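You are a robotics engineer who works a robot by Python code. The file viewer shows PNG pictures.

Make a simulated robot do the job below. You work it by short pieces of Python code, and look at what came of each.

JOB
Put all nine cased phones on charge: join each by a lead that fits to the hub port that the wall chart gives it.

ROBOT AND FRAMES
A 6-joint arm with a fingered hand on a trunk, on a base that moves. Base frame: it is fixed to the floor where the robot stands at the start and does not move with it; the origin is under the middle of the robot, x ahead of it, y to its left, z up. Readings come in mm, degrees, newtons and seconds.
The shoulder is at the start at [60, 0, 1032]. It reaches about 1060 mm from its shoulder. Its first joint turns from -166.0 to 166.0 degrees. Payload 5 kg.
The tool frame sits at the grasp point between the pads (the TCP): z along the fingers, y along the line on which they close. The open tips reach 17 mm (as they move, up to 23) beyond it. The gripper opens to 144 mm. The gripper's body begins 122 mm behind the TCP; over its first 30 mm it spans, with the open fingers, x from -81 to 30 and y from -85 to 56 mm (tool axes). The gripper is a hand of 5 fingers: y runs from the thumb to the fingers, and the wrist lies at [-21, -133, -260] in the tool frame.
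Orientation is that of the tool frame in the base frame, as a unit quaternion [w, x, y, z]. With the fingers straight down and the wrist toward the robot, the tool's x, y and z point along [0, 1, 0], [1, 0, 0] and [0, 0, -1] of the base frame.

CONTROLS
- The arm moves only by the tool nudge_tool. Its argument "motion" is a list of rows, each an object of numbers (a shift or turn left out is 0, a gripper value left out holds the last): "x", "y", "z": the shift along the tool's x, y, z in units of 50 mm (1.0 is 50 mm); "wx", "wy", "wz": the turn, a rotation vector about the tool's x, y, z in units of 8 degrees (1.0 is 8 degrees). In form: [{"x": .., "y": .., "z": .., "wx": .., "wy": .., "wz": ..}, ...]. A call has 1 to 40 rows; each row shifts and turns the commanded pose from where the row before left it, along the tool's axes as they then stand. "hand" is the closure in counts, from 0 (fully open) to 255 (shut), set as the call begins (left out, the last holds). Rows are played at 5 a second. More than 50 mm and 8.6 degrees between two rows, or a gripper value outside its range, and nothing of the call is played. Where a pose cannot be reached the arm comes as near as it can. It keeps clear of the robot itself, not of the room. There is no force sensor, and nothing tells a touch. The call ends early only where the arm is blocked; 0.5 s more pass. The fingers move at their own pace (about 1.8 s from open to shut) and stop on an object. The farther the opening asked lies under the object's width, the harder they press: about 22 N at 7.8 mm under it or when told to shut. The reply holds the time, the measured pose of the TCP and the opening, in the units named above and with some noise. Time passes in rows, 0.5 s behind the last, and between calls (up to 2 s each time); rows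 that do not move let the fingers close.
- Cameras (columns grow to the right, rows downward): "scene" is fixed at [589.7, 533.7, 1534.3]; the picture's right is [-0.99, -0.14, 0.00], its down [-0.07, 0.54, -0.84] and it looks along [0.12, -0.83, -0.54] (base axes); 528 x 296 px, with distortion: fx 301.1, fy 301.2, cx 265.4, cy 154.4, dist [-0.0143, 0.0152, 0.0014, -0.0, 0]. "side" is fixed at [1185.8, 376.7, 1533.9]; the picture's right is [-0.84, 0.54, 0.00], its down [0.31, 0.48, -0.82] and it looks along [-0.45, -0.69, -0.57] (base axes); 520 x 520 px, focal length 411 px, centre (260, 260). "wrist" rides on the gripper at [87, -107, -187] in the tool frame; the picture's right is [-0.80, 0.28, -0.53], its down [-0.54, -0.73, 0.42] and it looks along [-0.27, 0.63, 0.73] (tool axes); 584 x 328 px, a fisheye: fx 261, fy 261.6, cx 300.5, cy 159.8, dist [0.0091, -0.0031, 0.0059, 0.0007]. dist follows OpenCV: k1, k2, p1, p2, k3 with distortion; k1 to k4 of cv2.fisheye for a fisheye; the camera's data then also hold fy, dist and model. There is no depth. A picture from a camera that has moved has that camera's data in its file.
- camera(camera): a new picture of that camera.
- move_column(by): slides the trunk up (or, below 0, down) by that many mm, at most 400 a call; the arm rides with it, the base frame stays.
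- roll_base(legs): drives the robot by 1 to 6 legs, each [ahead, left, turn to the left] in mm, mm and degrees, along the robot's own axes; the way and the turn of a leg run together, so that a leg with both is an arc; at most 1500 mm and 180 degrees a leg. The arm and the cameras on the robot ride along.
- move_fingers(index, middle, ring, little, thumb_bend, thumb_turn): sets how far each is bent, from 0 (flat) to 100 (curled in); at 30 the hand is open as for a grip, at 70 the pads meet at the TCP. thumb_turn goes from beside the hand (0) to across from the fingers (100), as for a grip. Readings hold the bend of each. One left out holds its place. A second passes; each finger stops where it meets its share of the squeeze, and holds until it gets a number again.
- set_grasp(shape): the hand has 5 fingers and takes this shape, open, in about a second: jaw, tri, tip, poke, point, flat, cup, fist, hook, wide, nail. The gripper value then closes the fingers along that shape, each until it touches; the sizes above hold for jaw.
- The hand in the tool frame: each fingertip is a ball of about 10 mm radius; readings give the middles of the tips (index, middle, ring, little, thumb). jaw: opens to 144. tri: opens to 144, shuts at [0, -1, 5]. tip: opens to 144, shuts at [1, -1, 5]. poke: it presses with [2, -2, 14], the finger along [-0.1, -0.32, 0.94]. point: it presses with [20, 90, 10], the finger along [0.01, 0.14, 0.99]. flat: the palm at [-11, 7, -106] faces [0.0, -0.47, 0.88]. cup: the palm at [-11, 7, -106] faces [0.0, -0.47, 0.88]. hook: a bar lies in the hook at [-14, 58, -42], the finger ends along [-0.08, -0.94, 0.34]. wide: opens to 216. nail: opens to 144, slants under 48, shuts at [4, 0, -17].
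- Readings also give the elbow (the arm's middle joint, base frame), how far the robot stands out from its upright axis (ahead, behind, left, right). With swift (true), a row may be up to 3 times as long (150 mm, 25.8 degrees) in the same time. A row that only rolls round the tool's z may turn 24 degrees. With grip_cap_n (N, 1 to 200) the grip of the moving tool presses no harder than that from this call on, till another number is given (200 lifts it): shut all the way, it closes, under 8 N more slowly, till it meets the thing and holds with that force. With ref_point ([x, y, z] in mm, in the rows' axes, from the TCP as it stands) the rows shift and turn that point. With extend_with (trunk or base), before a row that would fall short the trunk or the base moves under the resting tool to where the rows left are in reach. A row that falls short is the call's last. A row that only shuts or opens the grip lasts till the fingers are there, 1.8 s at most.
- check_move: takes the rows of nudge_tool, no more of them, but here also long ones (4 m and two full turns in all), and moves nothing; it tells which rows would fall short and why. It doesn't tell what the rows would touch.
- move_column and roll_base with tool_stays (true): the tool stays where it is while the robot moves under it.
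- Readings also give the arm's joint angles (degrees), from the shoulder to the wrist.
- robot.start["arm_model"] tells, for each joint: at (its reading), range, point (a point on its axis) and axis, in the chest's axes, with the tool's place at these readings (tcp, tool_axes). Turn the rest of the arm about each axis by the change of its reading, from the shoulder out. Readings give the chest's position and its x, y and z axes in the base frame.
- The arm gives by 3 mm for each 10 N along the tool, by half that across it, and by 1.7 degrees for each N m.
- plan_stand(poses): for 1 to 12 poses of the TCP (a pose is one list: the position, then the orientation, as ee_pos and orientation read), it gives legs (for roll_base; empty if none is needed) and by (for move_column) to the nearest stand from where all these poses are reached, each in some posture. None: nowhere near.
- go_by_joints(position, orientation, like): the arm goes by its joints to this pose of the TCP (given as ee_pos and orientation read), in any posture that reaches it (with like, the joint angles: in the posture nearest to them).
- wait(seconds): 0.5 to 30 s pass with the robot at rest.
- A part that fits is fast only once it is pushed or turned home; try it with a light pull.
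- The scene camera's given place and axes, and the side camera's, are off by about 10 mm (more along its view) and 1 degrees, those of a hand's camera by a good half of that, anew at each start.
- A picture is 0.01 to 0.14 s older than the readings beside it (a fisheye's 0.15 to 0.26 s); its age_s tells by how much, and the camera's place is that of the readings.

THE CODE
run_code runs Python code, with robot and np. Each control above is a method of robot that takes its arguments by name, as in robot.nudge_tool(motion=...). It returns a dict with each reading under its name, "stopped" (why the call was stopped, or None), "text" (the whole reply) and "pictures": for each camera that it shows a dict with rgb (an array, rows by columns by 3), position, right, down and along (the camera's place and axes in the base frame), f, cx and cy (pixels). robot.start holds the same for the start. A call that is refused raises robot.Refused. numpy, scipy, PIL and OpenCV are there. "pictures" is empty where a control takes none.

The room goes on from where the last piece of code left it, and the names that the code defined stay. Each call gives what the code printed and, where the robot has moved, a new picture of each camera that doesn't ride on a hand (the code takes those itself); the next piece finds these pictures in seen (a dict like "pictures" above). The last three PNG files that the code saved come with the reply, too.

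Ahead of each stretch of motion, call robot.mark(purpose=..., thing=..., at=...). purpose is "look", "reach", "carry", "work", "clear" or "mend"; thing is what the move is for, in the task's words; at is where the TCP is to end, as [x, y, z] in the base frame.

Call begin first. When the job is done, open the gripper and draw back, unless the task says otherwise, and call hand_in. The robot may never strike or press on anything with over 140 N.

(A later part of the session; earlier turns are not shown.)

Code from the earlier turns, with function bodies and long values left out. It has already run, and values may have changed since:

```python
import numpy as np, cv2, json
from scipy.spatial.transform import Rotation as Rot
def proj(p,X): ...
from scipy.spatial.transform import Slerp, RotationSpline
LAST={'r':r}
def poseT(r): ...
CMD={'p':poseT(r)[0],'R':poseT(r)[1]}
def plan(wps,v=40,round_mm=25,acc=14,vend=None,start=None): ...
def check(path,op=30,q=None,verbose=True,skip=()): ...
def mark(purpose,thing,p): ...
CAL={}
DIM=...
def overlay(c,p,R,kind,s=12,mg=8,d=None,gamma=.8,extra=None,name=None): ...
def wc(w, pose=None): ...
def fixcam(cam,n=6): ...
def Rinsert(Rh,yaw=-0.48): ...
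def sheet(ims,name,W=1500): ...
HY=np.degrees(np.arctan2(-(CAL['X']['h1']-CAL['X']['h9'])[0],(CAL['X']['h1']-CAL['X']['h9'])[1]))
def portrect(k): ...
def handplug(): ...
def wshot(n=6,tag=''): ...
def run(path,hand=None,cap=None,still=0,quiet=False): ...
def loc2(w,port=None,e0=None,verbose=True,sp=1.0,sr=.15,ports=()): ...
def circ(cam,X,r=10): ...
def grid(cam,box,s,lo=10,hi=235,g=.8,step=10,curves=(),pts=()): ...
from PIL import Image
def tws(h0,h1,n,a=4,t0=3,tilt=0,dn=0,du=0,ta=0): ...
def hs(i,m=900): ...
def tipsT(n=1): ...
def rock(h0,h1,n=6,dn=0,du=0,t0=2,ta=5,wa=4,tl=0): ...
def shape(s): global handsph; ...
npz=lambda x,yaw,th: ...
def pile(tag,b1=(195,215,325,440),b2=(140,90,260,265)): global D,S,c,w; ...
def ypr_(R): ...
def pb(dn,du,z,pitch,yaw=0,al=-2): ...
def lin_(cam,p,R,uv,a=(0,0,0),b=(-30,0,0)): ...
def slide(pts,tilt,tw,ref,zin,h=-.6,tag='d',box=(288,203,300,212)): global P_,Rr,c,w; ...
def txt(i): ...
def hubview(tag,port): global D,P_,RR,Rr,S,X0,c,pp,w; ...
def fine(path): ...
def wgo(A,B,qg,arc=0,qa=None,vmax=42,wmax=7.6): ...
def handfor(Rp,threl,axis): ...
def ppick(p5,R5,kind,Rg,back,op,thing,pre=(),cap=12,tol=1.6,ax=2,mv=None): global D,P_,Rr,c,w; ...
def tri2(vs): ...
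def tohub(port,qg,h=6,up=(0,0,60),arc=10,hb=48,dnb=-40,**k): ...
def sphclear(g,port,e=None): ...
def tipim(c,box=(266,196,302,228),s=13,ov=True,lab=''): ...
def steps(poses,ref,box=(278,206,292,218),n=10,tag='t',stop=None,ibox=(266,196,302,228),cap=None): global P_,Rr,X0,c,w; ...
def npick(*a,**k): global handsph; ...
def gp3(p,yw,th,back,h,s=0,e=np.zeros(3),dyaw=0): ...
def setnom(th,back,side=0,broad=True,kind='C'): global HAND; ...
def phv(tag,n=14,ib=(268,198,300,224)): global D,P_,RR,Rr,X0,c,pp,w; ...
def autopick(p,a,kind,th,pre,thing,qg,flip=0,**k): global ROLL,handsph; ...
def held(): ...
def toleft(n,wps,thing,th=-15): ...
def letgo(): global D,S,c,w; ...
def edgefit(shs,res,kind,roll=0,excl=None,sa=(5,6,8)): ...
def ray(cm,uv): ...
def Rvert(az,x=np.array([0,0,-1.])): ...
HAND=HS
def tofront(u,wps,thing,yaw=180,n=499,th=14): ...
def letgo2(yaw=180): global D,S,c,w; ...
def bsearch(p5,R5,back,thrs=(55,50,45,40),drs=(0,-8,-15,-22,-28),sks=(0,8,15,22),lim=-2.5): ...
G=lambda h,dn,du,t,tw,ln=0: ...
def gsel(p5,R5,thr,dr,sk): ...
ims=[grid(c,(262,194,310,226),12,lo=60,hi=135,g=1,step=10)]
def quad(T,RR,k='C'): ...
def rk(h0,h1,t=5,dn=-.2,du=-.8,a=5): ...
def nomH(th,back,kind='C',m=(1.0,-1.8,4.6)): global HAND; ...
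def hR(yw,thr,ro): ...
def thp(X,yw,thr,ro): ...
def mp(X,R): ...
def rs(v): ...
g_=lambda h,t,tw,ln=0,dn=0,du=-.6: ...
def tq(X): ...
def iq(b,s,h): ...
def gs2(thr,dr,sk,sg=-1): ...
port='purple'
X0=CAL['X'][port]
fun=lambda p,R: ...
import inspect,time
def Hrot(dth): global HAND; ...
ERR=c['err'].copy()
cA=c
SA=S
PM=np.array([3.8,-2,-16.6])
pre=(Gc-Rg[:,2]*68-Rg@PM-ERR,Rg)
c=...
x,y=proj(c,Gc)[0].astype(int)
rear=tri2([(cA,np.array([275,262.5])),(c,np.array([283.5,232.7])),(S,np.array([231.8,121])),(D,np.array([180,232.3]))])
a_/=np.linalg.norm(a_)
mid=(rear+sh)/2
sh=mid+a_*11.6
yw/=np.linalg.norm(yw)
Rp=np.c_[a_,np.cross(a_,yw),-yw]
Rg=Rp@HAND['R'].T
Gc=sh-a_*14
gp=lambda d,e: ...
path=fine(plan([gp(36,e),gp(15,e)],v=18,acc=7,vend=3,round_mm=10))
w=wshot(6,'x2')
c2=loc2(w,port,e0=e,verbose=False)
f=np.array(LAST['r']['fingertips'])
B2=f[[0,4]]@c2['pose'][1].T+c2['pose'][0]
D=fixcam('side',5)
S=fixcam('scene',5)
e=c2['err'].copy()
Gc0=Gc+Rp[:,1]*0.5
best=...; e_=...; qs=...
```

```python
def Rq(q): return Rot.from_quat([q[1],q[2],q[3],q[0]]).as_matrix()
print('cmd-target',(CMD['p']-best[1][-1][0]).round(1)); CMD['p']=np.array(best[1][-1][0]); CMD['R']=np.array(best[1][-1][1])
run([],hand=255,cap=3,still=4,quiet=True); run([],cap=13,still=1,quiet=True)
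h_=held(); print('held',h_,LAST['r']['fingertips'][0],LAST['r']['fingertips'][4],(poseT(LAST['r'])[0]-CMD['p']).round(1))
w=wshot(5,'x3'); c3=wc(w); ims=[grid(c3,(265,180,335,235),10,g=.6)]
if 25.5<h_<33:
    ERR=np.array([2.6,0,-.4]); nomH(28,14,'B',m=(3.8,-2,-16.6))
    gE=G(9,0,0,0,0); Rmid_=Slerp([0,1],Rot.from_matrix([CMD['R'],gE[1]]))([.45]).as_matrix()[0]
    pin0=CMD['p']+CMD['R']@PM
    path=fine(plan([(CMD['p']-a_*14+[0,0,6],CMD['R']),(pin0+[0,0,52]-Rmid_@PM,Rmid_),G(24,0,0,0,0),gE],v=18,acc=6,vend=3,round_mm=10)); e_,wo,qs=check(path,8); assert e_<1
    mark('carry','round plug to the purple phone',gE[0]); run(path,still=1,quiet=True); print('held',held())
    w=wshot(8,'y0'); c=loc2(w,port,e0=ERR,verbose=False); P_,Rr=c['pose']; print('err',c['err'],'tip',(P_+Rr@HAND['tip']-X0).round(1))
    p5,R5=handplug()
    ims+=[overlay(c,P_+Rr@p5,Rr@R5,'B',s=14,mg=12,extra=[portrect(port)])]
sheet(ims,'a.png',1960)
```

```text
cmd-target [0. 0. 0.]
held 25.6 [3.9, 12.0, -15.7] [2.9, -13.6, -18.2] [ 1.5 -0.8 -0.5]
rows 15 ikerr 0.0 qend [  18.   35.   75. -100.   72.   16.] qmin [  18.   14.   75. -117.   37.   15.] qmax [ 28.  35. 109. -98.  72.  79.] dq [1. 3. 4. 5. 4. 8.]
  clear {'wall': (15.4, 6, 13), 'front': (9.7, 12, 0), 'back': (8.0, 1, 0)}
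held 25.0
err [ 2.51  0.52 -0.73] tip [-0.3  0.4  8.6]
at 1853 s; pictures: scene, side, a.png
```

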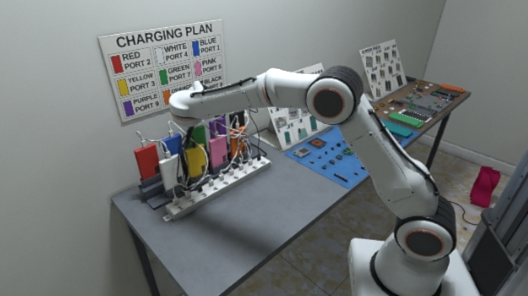

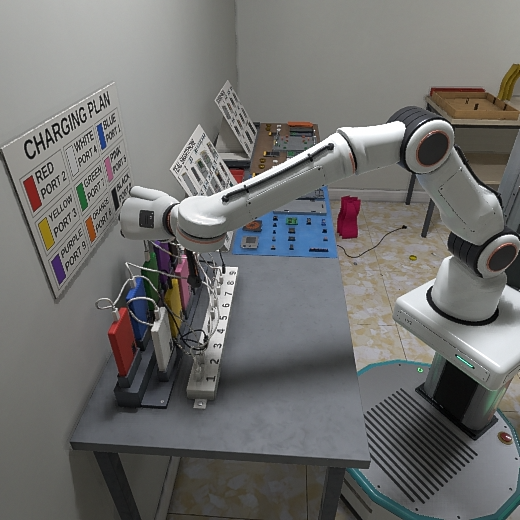

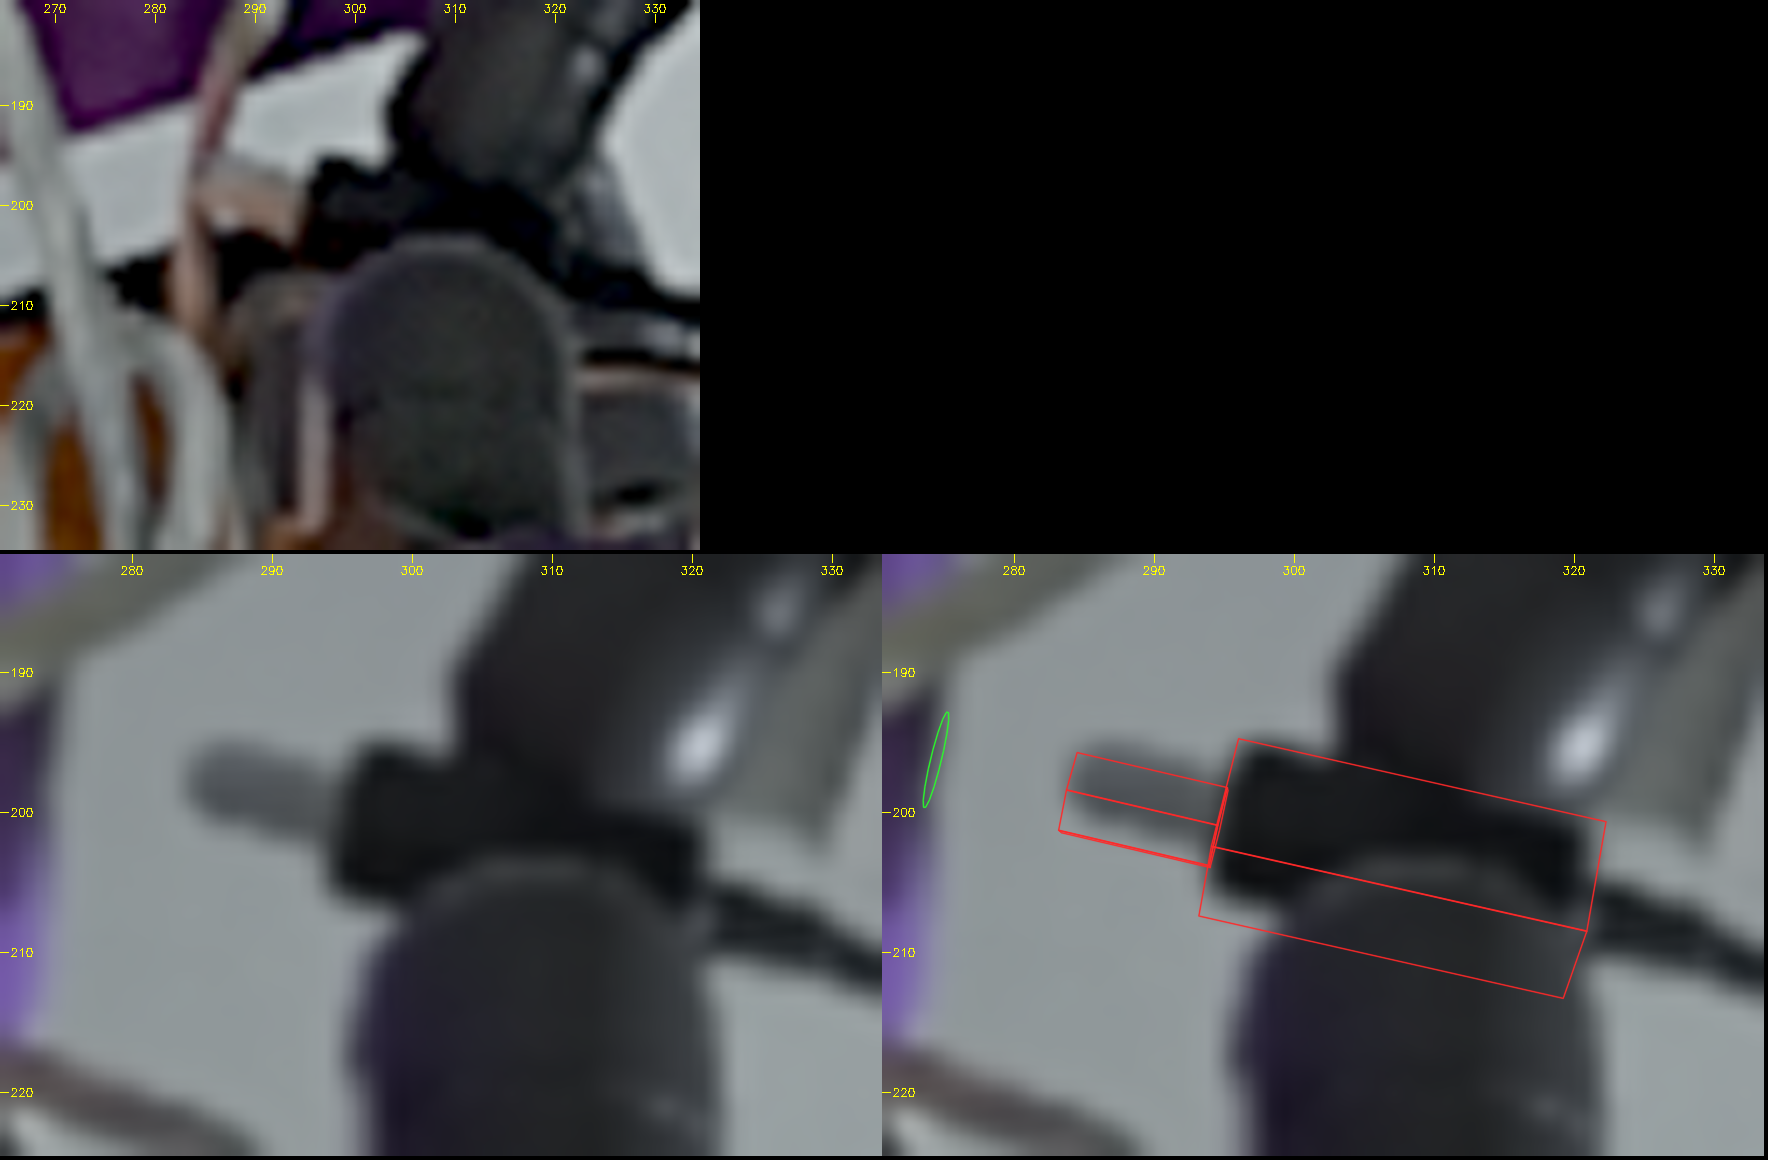

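```python
nomH(28,14,'B',m=(3.7,-.8,-16.6)); ERR=np.array([2.6,.5,-.7])
mark('work','round plug into the purple phone',G(-6,0,0,0,0)[0])
out=steps([[G(4,0,0,0,0),G(1,0,0,0,0)]],'y0',box=(282,192,300,208),n=5,tag='y1',ibox=(270,180,330,225))
o=out[0][0]; dn_,du_=float(np.clip(-o[0],-1,1)),float(np.clip(-o[1],-1,1))
out=steps([[G(-1,dn_,du_,0,0),G(-2.5,dn_,du_,2,3),G(-3.7,dn_,du_,3,0),G(-4.8,dn_,du_,1,-3),G(-5.8,dn_,du_,-1,0),G(-6.5,dn_,du_,1,0)]],'y0',box=(306,194,326,212),n=5,tag='y2',ibox=(270,180,330,225),cap=17)
print(held())
```

```text
0 tip [ 0.1 -0.5  3. ] derr [ 0.3 -0.4  2. ] px [0.2 0. ] read-ERR [ 0.8  0.7 -1.4] w 4.0 [5.2, 11.4, -16.4] [2.9, -13.6, -18.2]
0 tip [-0.3  0.7 -4.8] derr [0.1 0.4 1.8] px [ 0.8 -1.1] read-ERR [0.2 0.6 0.2] w 3.7 [5.2, 11.4, -16.4] [2.3, -13.4, -19.9]
24.8
at 1856 s; pictures: scene, side, a.png
```

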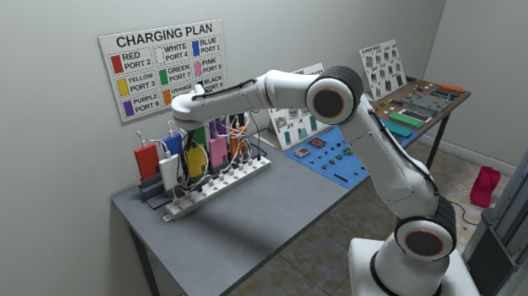

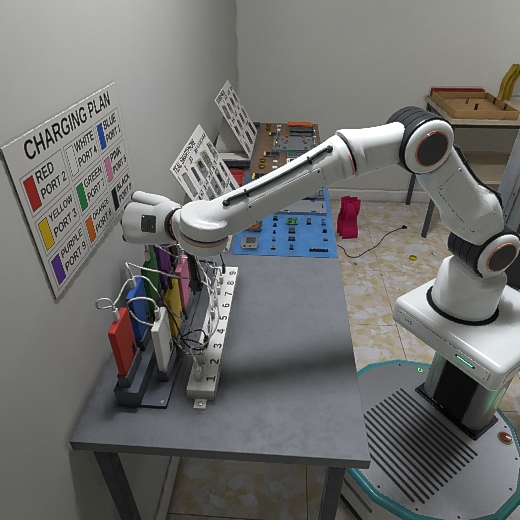

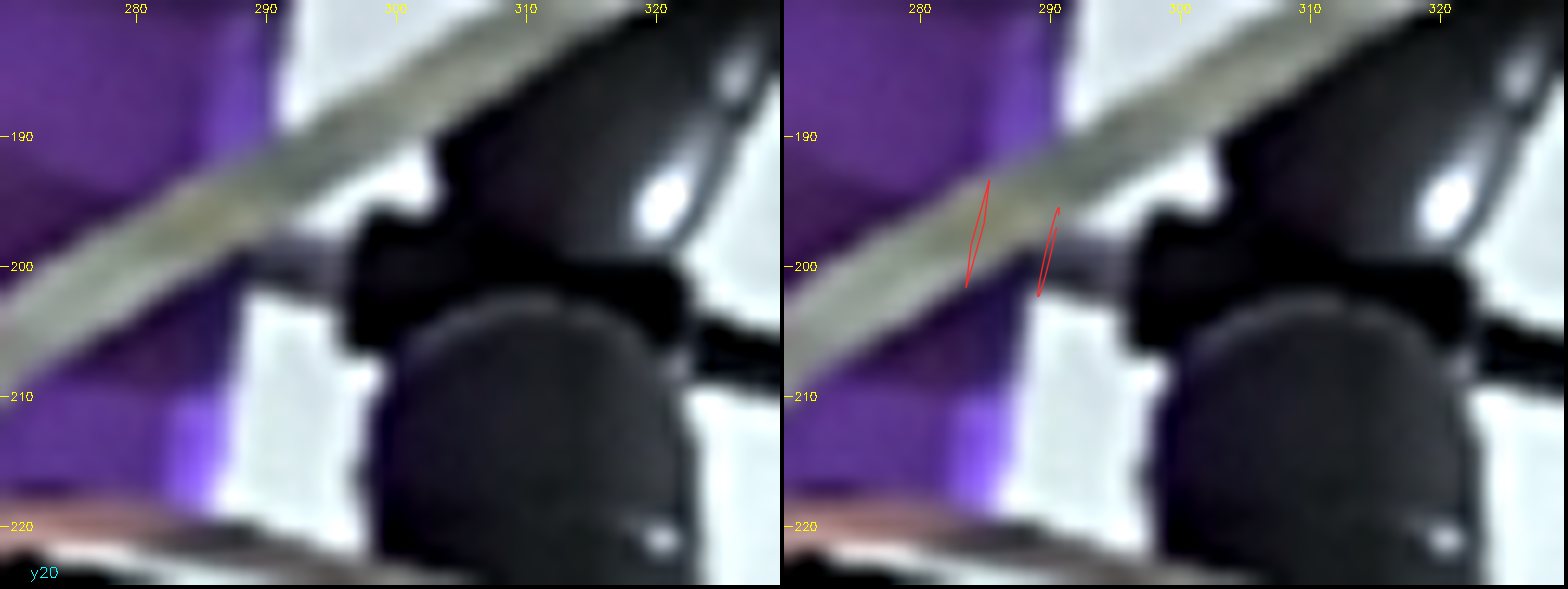

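```python
out=steps([rk(-6.5,-11.5,t=4,dn=-.2,du=-.5),rk(-11.5,-15.5,t=4,dn=-.2,du=-.5)],'y0',box=(306,194,326,212),n=5,tag='y3',ibox=(276,180,336,225),cap=19,stop=lambda o,d,s:held()<23.3)
print(held())
```

```text
0 tip [ 1.  -0.9 -9.2] derr [ 1.3 -0.3  2.4] px [-0.5 -2.6] read-ERR [2.  1.6 3.4] w 4.3 [7.2, 11.6, -16.4] [2.3, -13.4, -19.9]
1 tip [  0.9   0.1 -10.9] derr [1.2 0.7 4.6] px [-0.4 -2.5] read-ERR [1.1 1.2 4.3] w 4.4 [7.2, 11.6, -16.4] [2.9, -13.4, -19.3]
25.0
at 1859 s; pictures: scene, side, a.png
```

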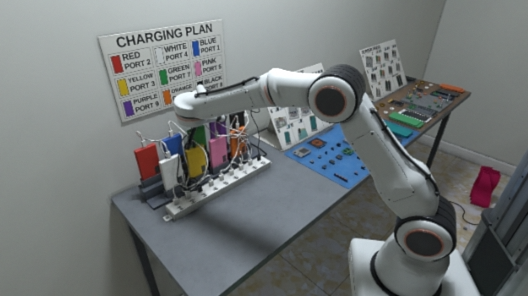

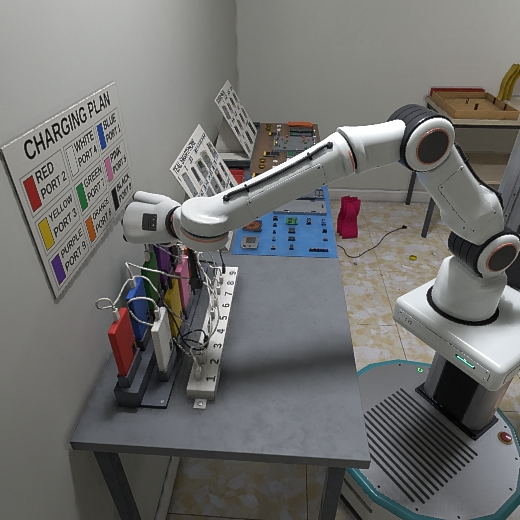

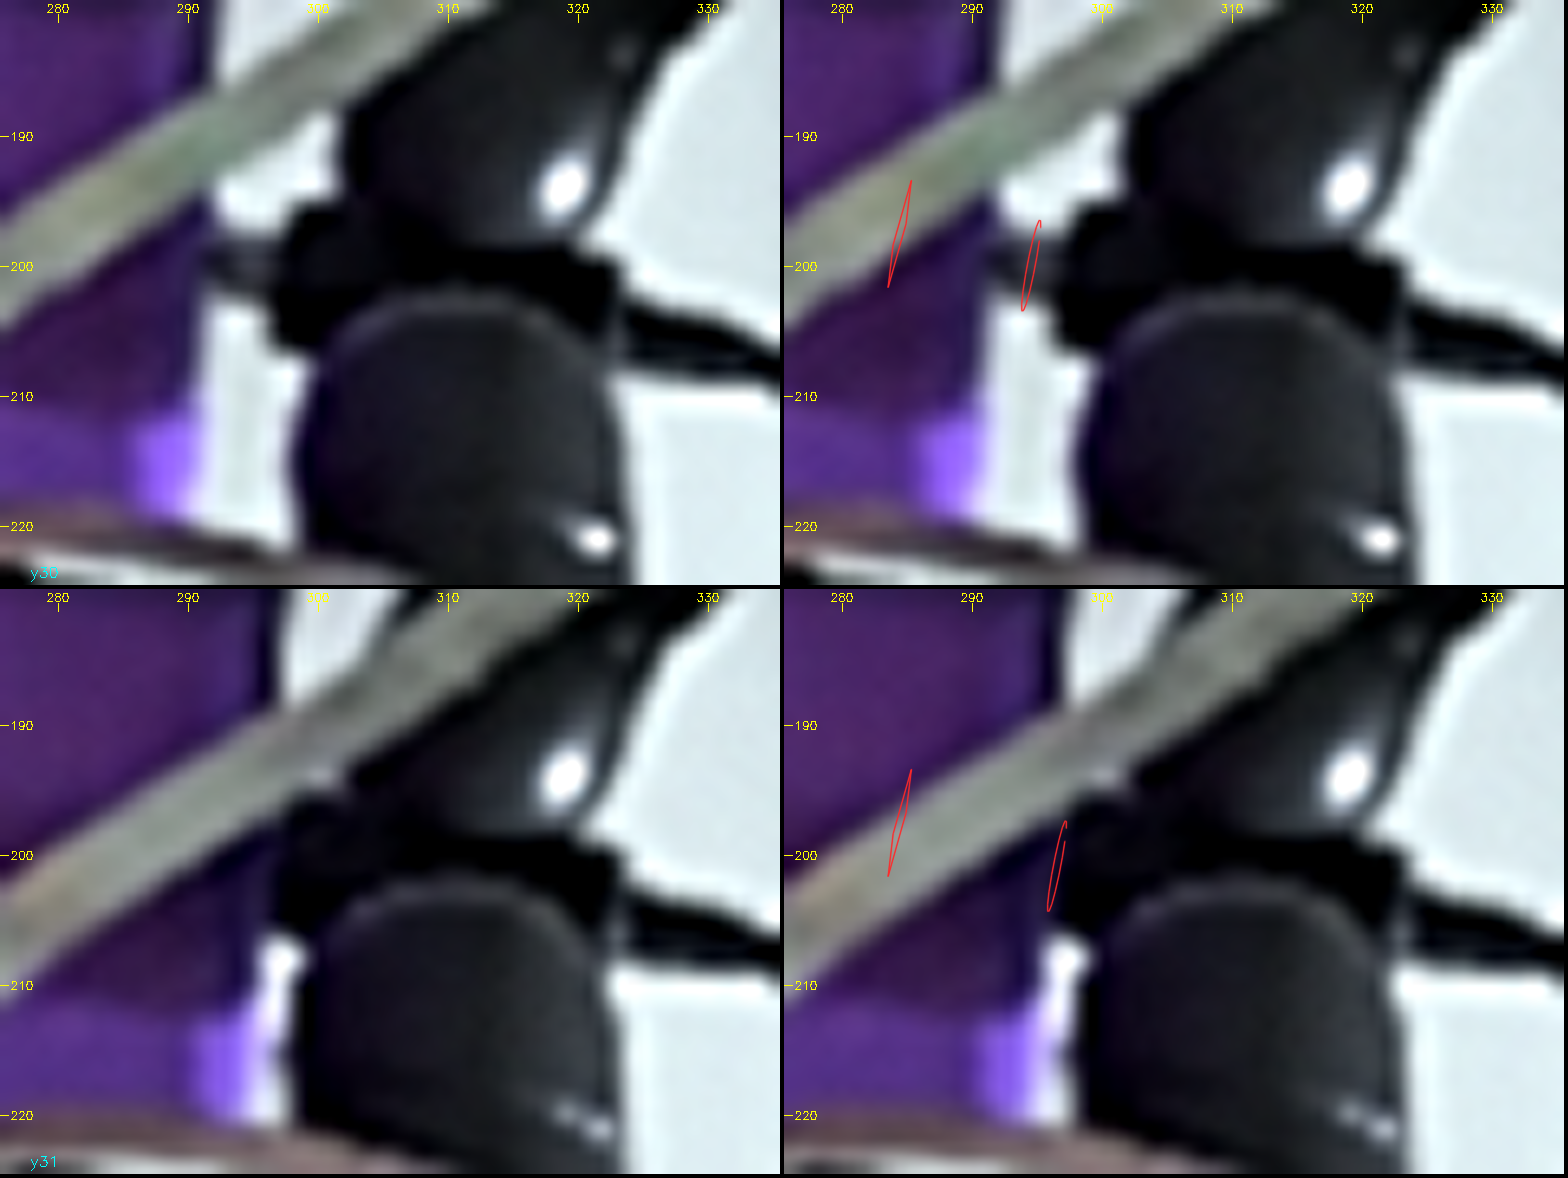

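```python
out=steps([[G(-17,0,-.3,3,2),G(-17.8,0,-.3,3,0)],[G(-13,0,-.3,3,0),G(-9.3,0,-.3,3,0)]],'y0',box=(306,194,326,212),n=5,tag='y4',ibox=(276,180,336,225),cap=19,stop=lambda o,d,s:held()<23.3)
print(held())
```

```text
0 tip [  0.2  -0.4 -15.2] derr [0.5 0.  2.7] px [-0.4 -2.5] read-ERR [0.7 0.9 5. ] w 4.8 [7.2, 11.6, -16.4] [1.2, -12.8, -18.5]
1 tip [  0.3  -0.2 -10.3] derr [ 0.5  0.2 -1. ] px [-0.5 -2.3] read-ERR [-0.3  0.1 -1.3] w 4.1 [7.2, 11.6, -16.4] [4.5, -12.5, -18.8]
24.1
at 1860 s; pictures: scene, side, a.png
```

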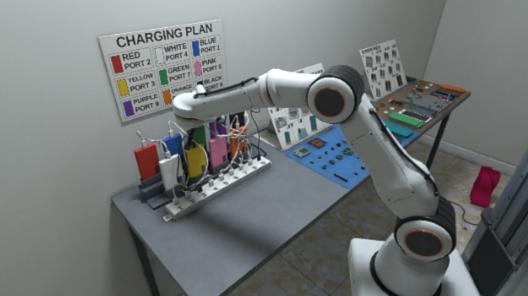

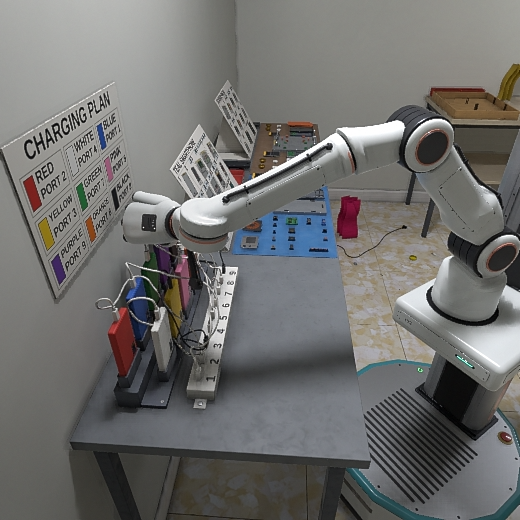

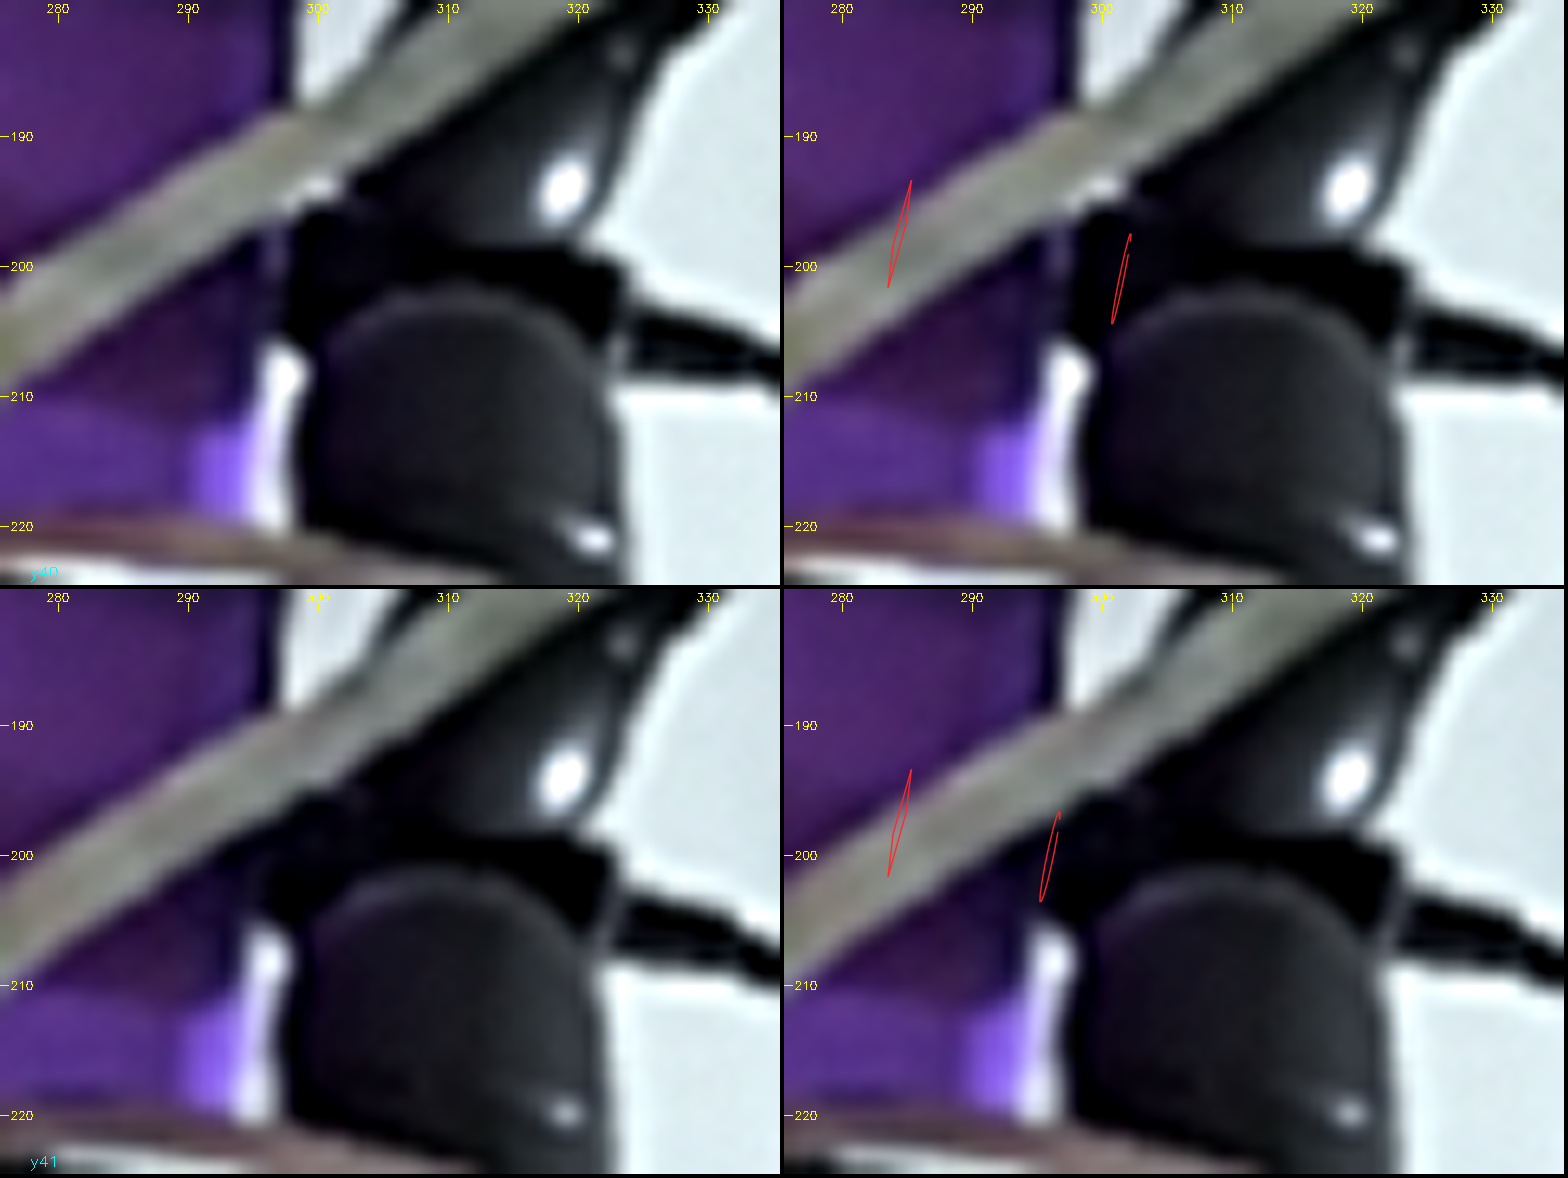

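```python
run([G(-7.5,0,-.3,3,0)],still=1,quiet=True); w=wshot(5,'y5'); c5=wc(w); print('pull',(c5['pose'][0]-CMD['p']-ERR).round(1)); i5=grid(c5,(276,180,336,225),12,g=.7)
mark('clear','round plug in the purple phone',G(-10,0,-.3,3,0)[0]); run([G(-10,0,-.3,3,0)],quiet=True); run([],hand=214,still=1,quiet=True)
path=fine(plan([(CMD['p']-CMD['R'][:,2]*32+[0,0,8],CMD['R'])],v=18,acc=8)); mark('clear','round plug in the purple phone',path[-1][0]); run(path,quiet=True)
w=wshot(10,'y6'); c=loc2(w,port,e0=ERR,verbose=False)
sheet([i5,overlay(c,X0,Rinsert(np.eye(3),HY),'B',s=14,mg=12)],'a.png',1960); Image.fromarray(np.clip(c['avg'],0,255).astype(np.uint8)).resize((1460,820),Image.BICUBIC).save('b.png')
```

```text
pull [ 0.7  0.5 -2.4]
at 1864 s; pictures: scene, side, a.png, b.png
```

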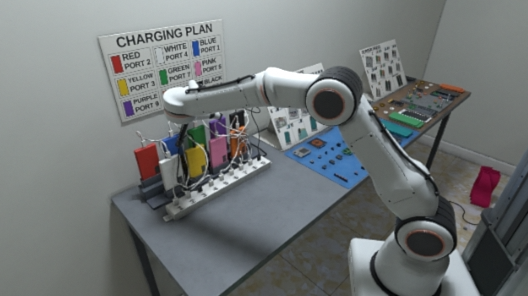

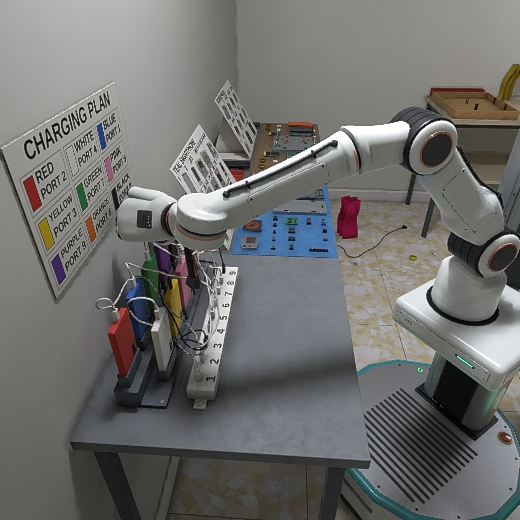

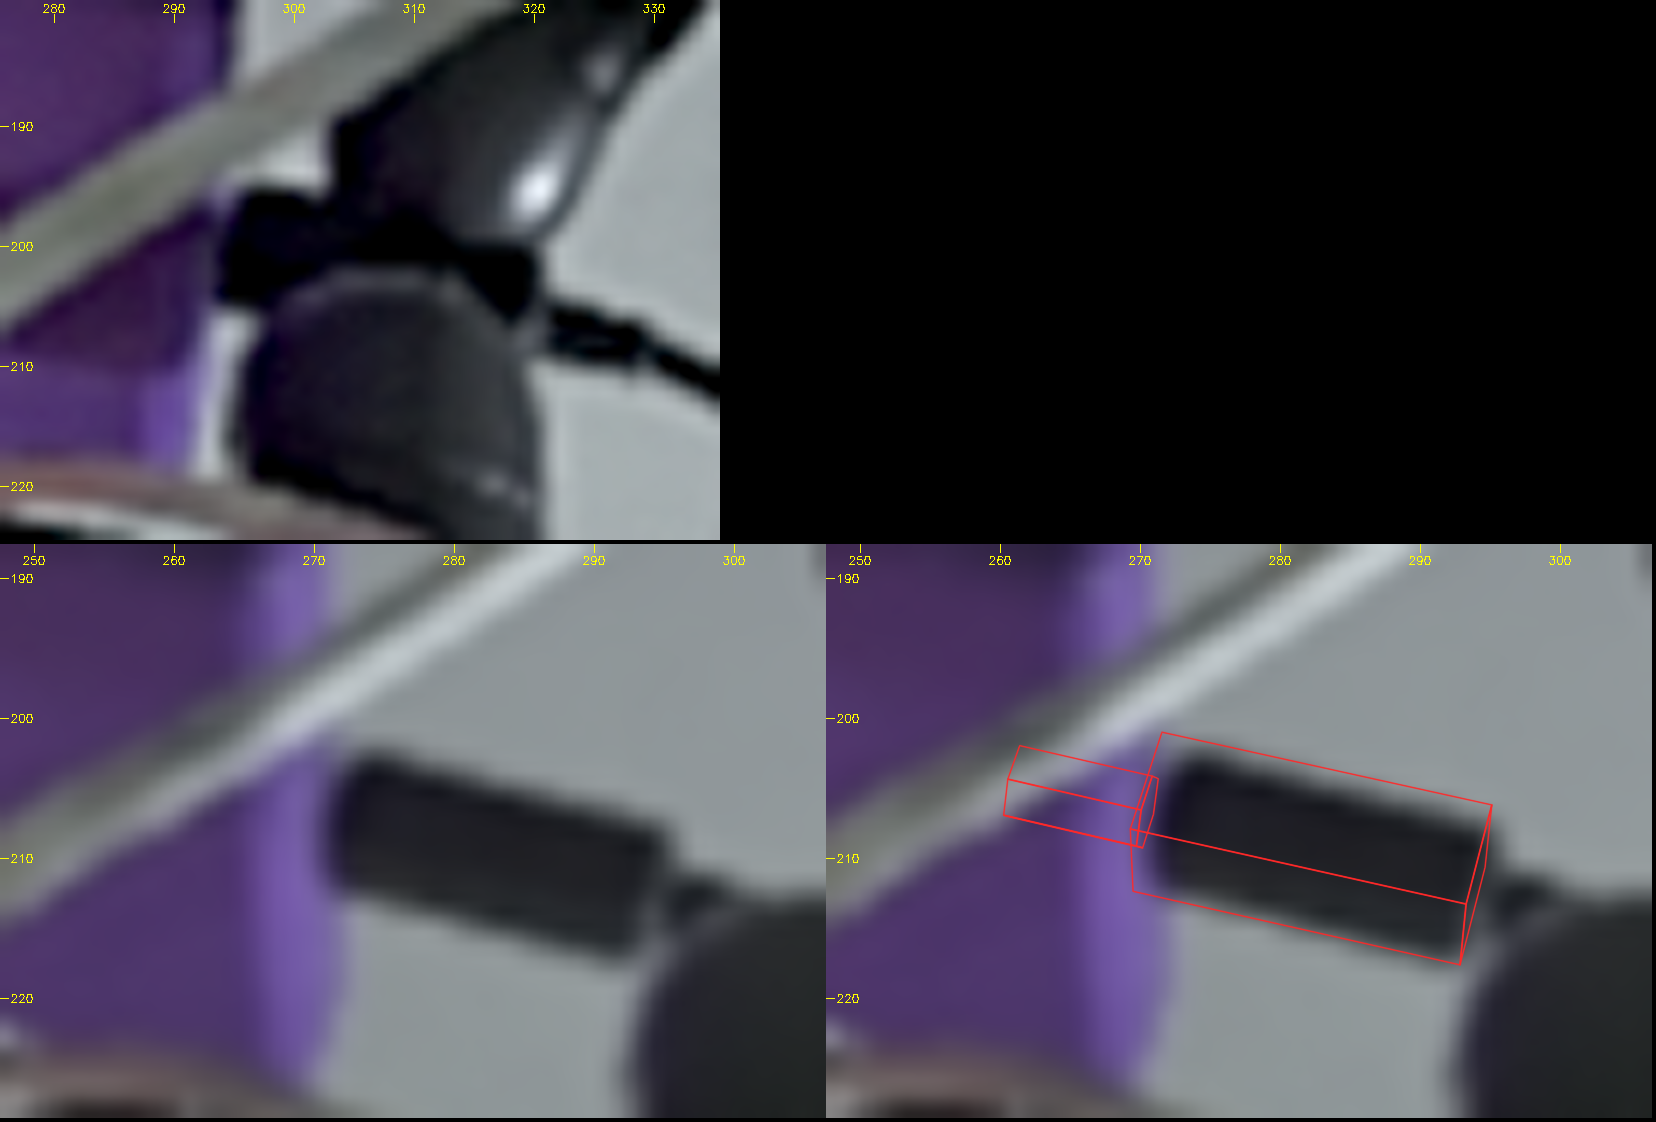

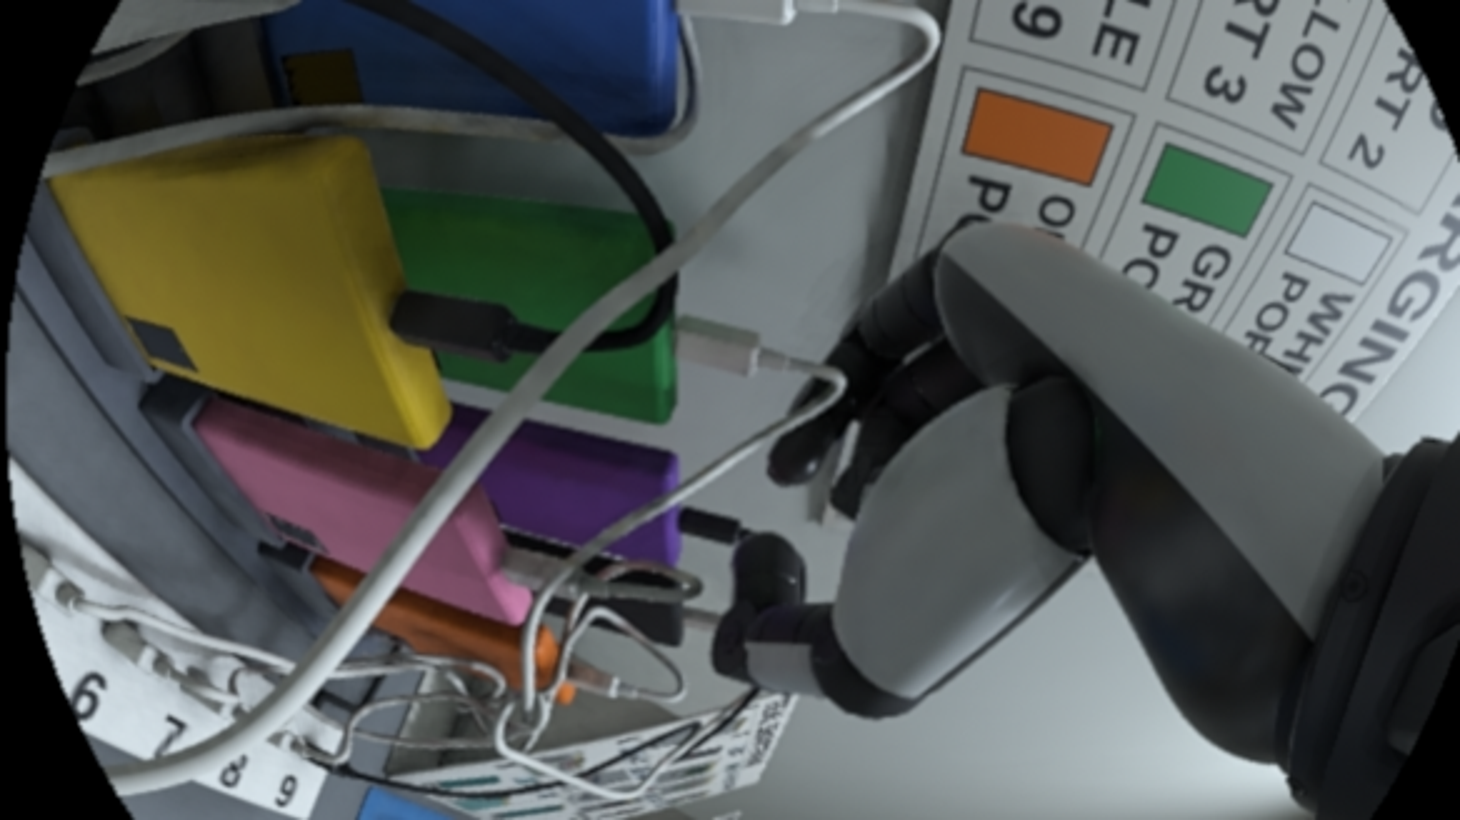

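```python
R0_=CMD['R'].copy(); p0_=CMD['p'].copy()
pA=fine(plan([(p0_+[-4,4,75],R0_),(p0_+[-70,0,120],R0_)],v=30,acc=10,round_mm=25,vend=25)); e_,wo,qs=check(pA,24); assert e_<1
mark('clear','hand away from the phones',p0_+[-190,0,135]); run(pA,quiet=True)
pB=fine(plan([(p0_+[-190,0,135],R0_)],v=30,acc=15)); e_,wo,qs=check(pB,24); assert e_<1
run(pB,hand=0,still=3,quiet=True)
w=wshot(8,'z0'); c=wc(w); D=fixcam('side',12); S=fixcam('scene',12)
Image.fromarray(np.clip(c['avg'],0,255).astype(np.uint8)).resize((1752,984),Image.BICUBIC).save('a.png')
sheet([grid(D,(85,195,255,415),5,step=20),grid(S,(125,90,285,230),6,step=20)],'b.png',1960)
print(LAST['r']['gripper_width'])
```

```text
rows 7 ikerr 0.0 qend [ 14.  20.  79. -94.  79.   2.] qmin [ 14.  20.  69. -96.  73.   2.] qmax [ 16.  35.  79. -93.  79.  13.] dq [1. 4. 4. 1. 1. 4.]
  clear {'wall': (19.4, 6, 0), 'front': (63.7, 14, 0), 'back': (37.4, 11, 0)}
rows 6 ikerr 0.0 qend [  8.   3.  99. -96.  85.   5.] qmin [  8.   3.  81. -96.  80.   3.] qmax [ 13.  19.  99. -94.  85.   5.] dq [1. 4. 5. 1. 1. 1.]
  clear {}
129.6
at 1874 s; pictures: scene, side, a.png, b.png
```

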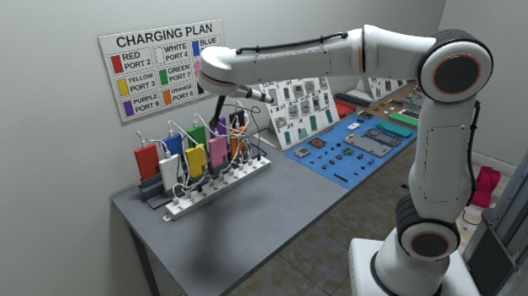

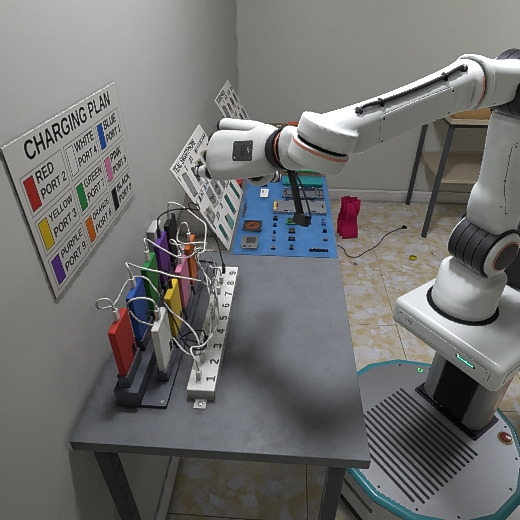

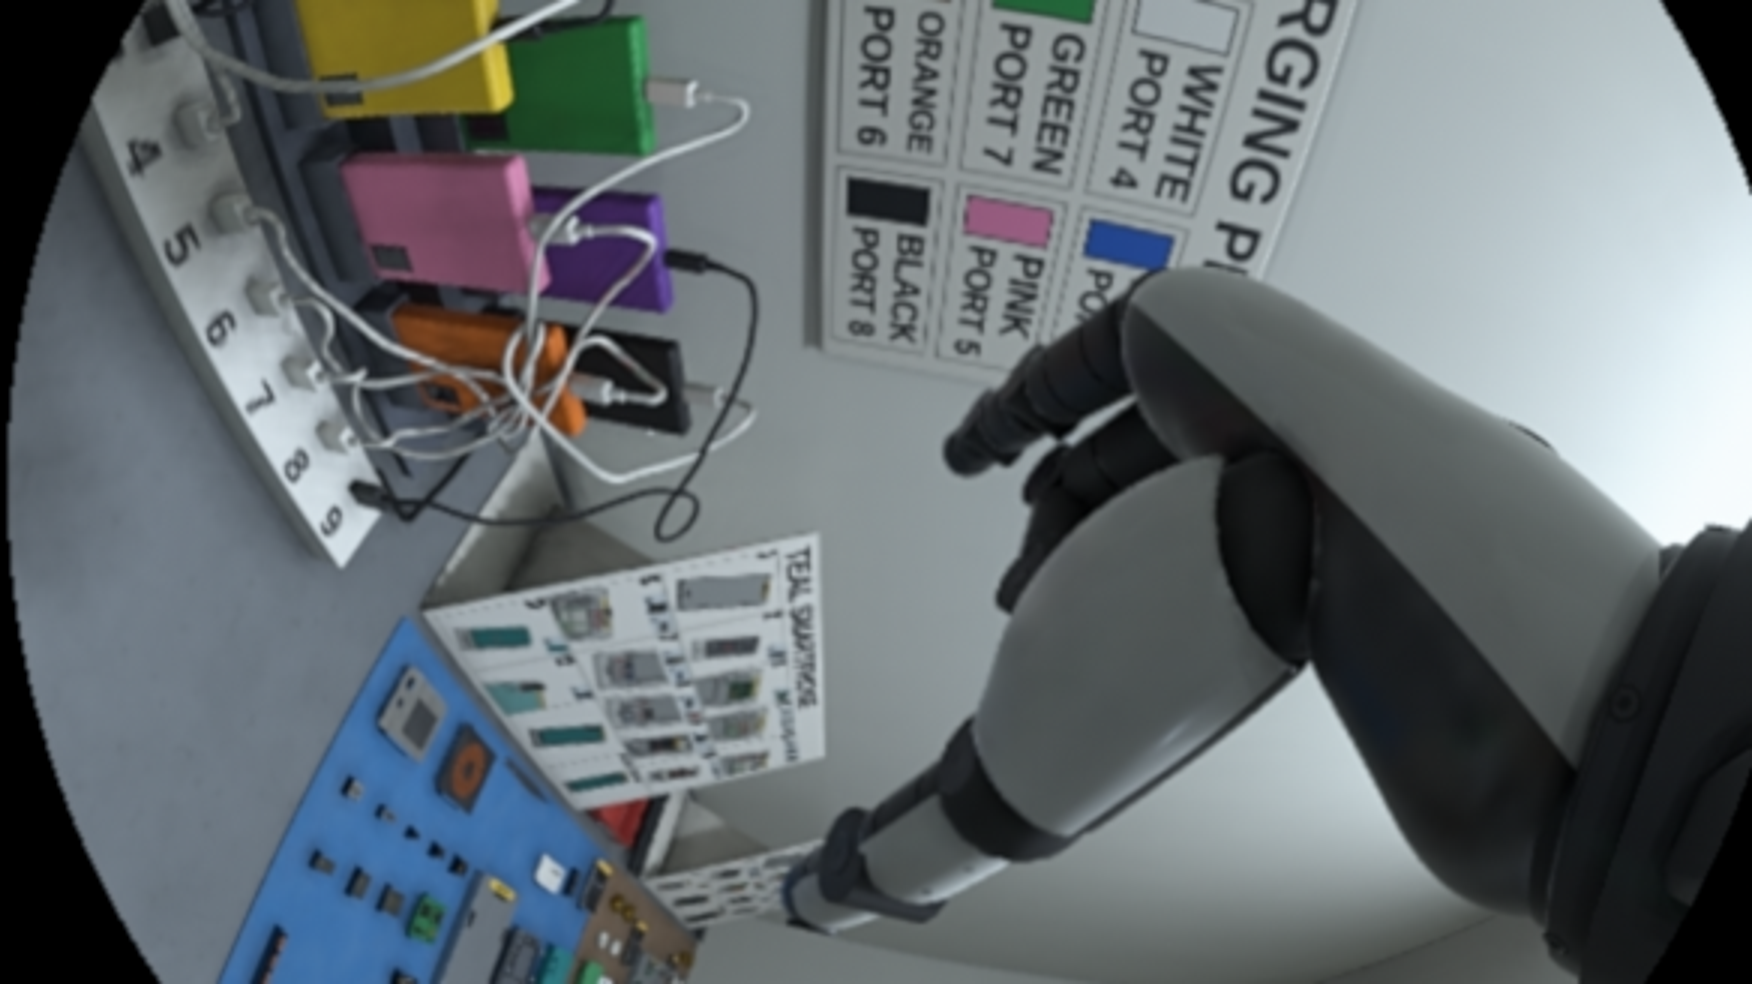

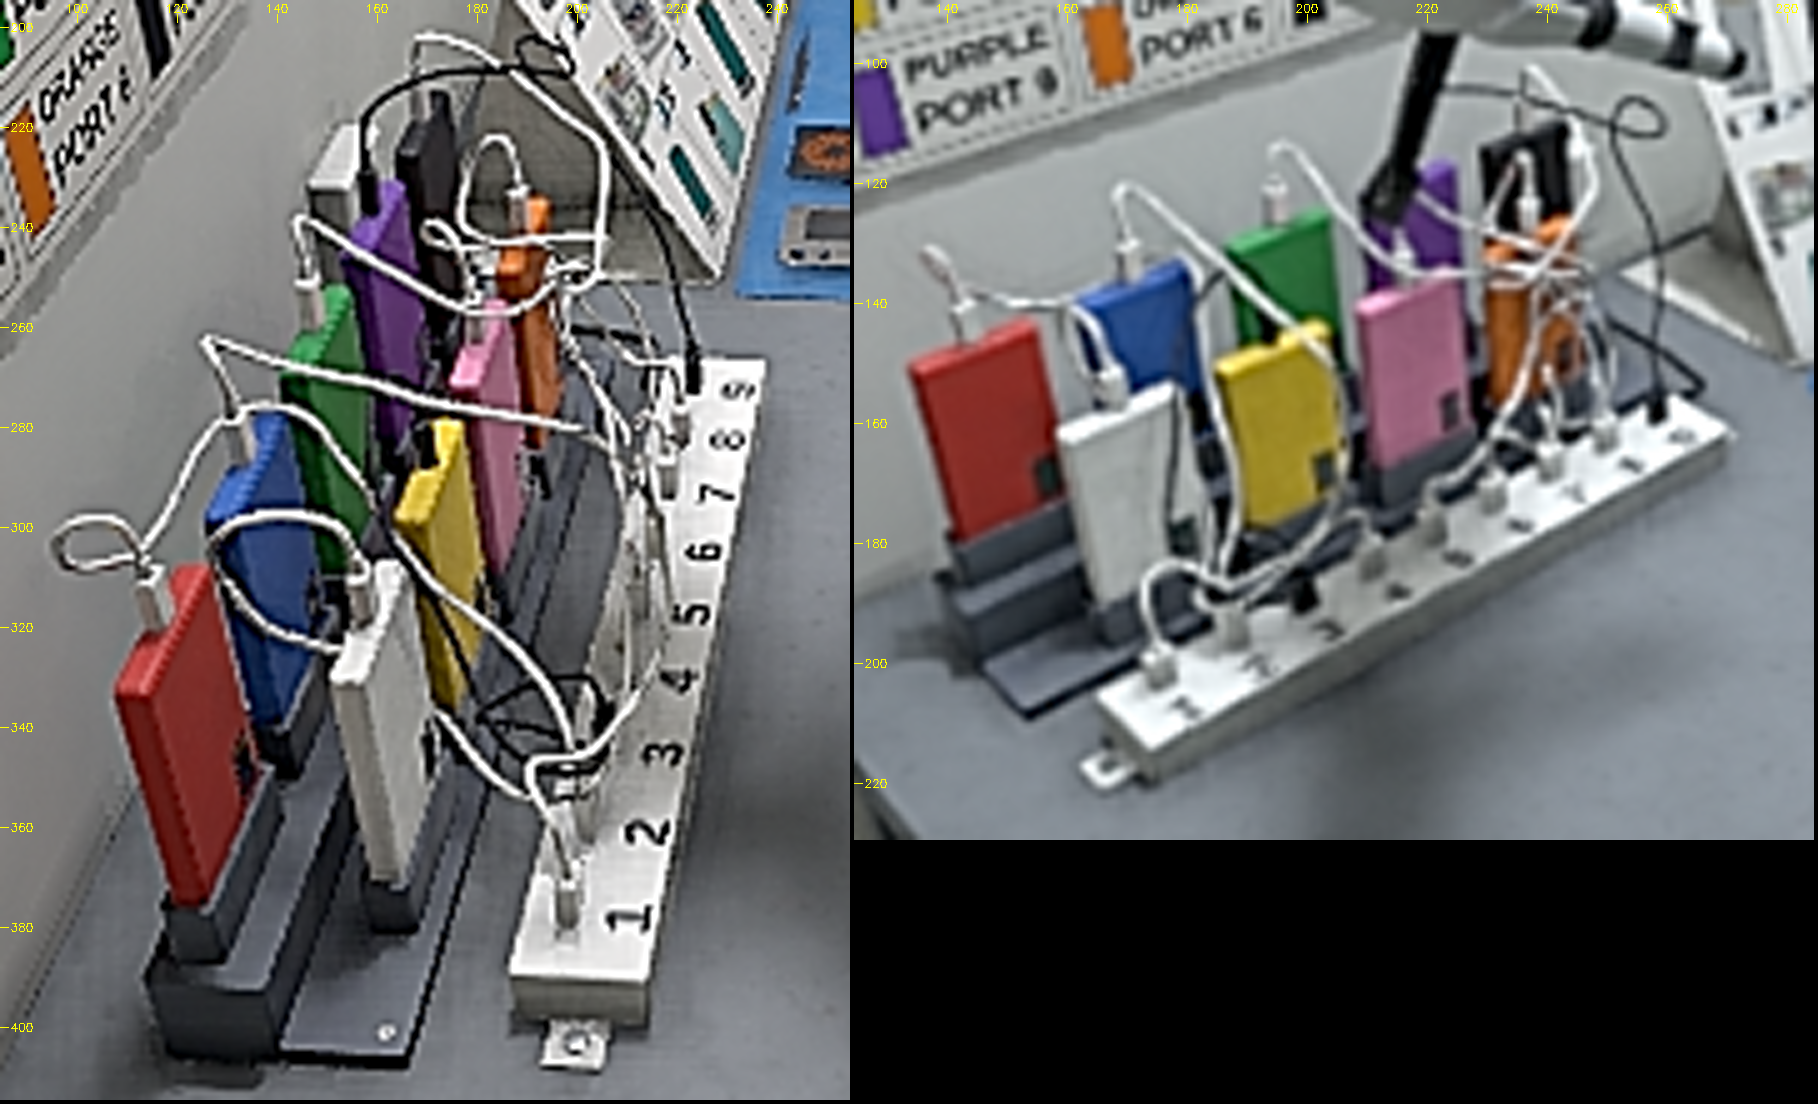

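```python
ims=[]
for k in CAL['X']:
    X=np.array(CAL['X'][k],float); ok=False
    for cam,s_,r_ in ((c,9,17),(D,13,12)):
        x,y=proj(cam,X+[0,0,9])[0]; H_,W_=cam['avg'].shape[:2]
        if r_<x<W_-r_ and r_<y<H_-r_ and (cam is D or np.hypot(x-300,y-160)<275):
            x,y=int(x),int(y); ax_=[X,X+[0,0,23]]
            im=grid(cam,(x-r_,y-r_,x+r_,y+r_),s_,g=.8,curves=[[X+[0,-6,0],X+[0,6,0]]]); cv2.putText(im,str(k),(30,im.shape[0]-8),0,.7,(0,255,255),2); ims.append(im); break
sheet(ims,'a.png',1960)
```

```text
at 1874 s; pictures: a.png
```

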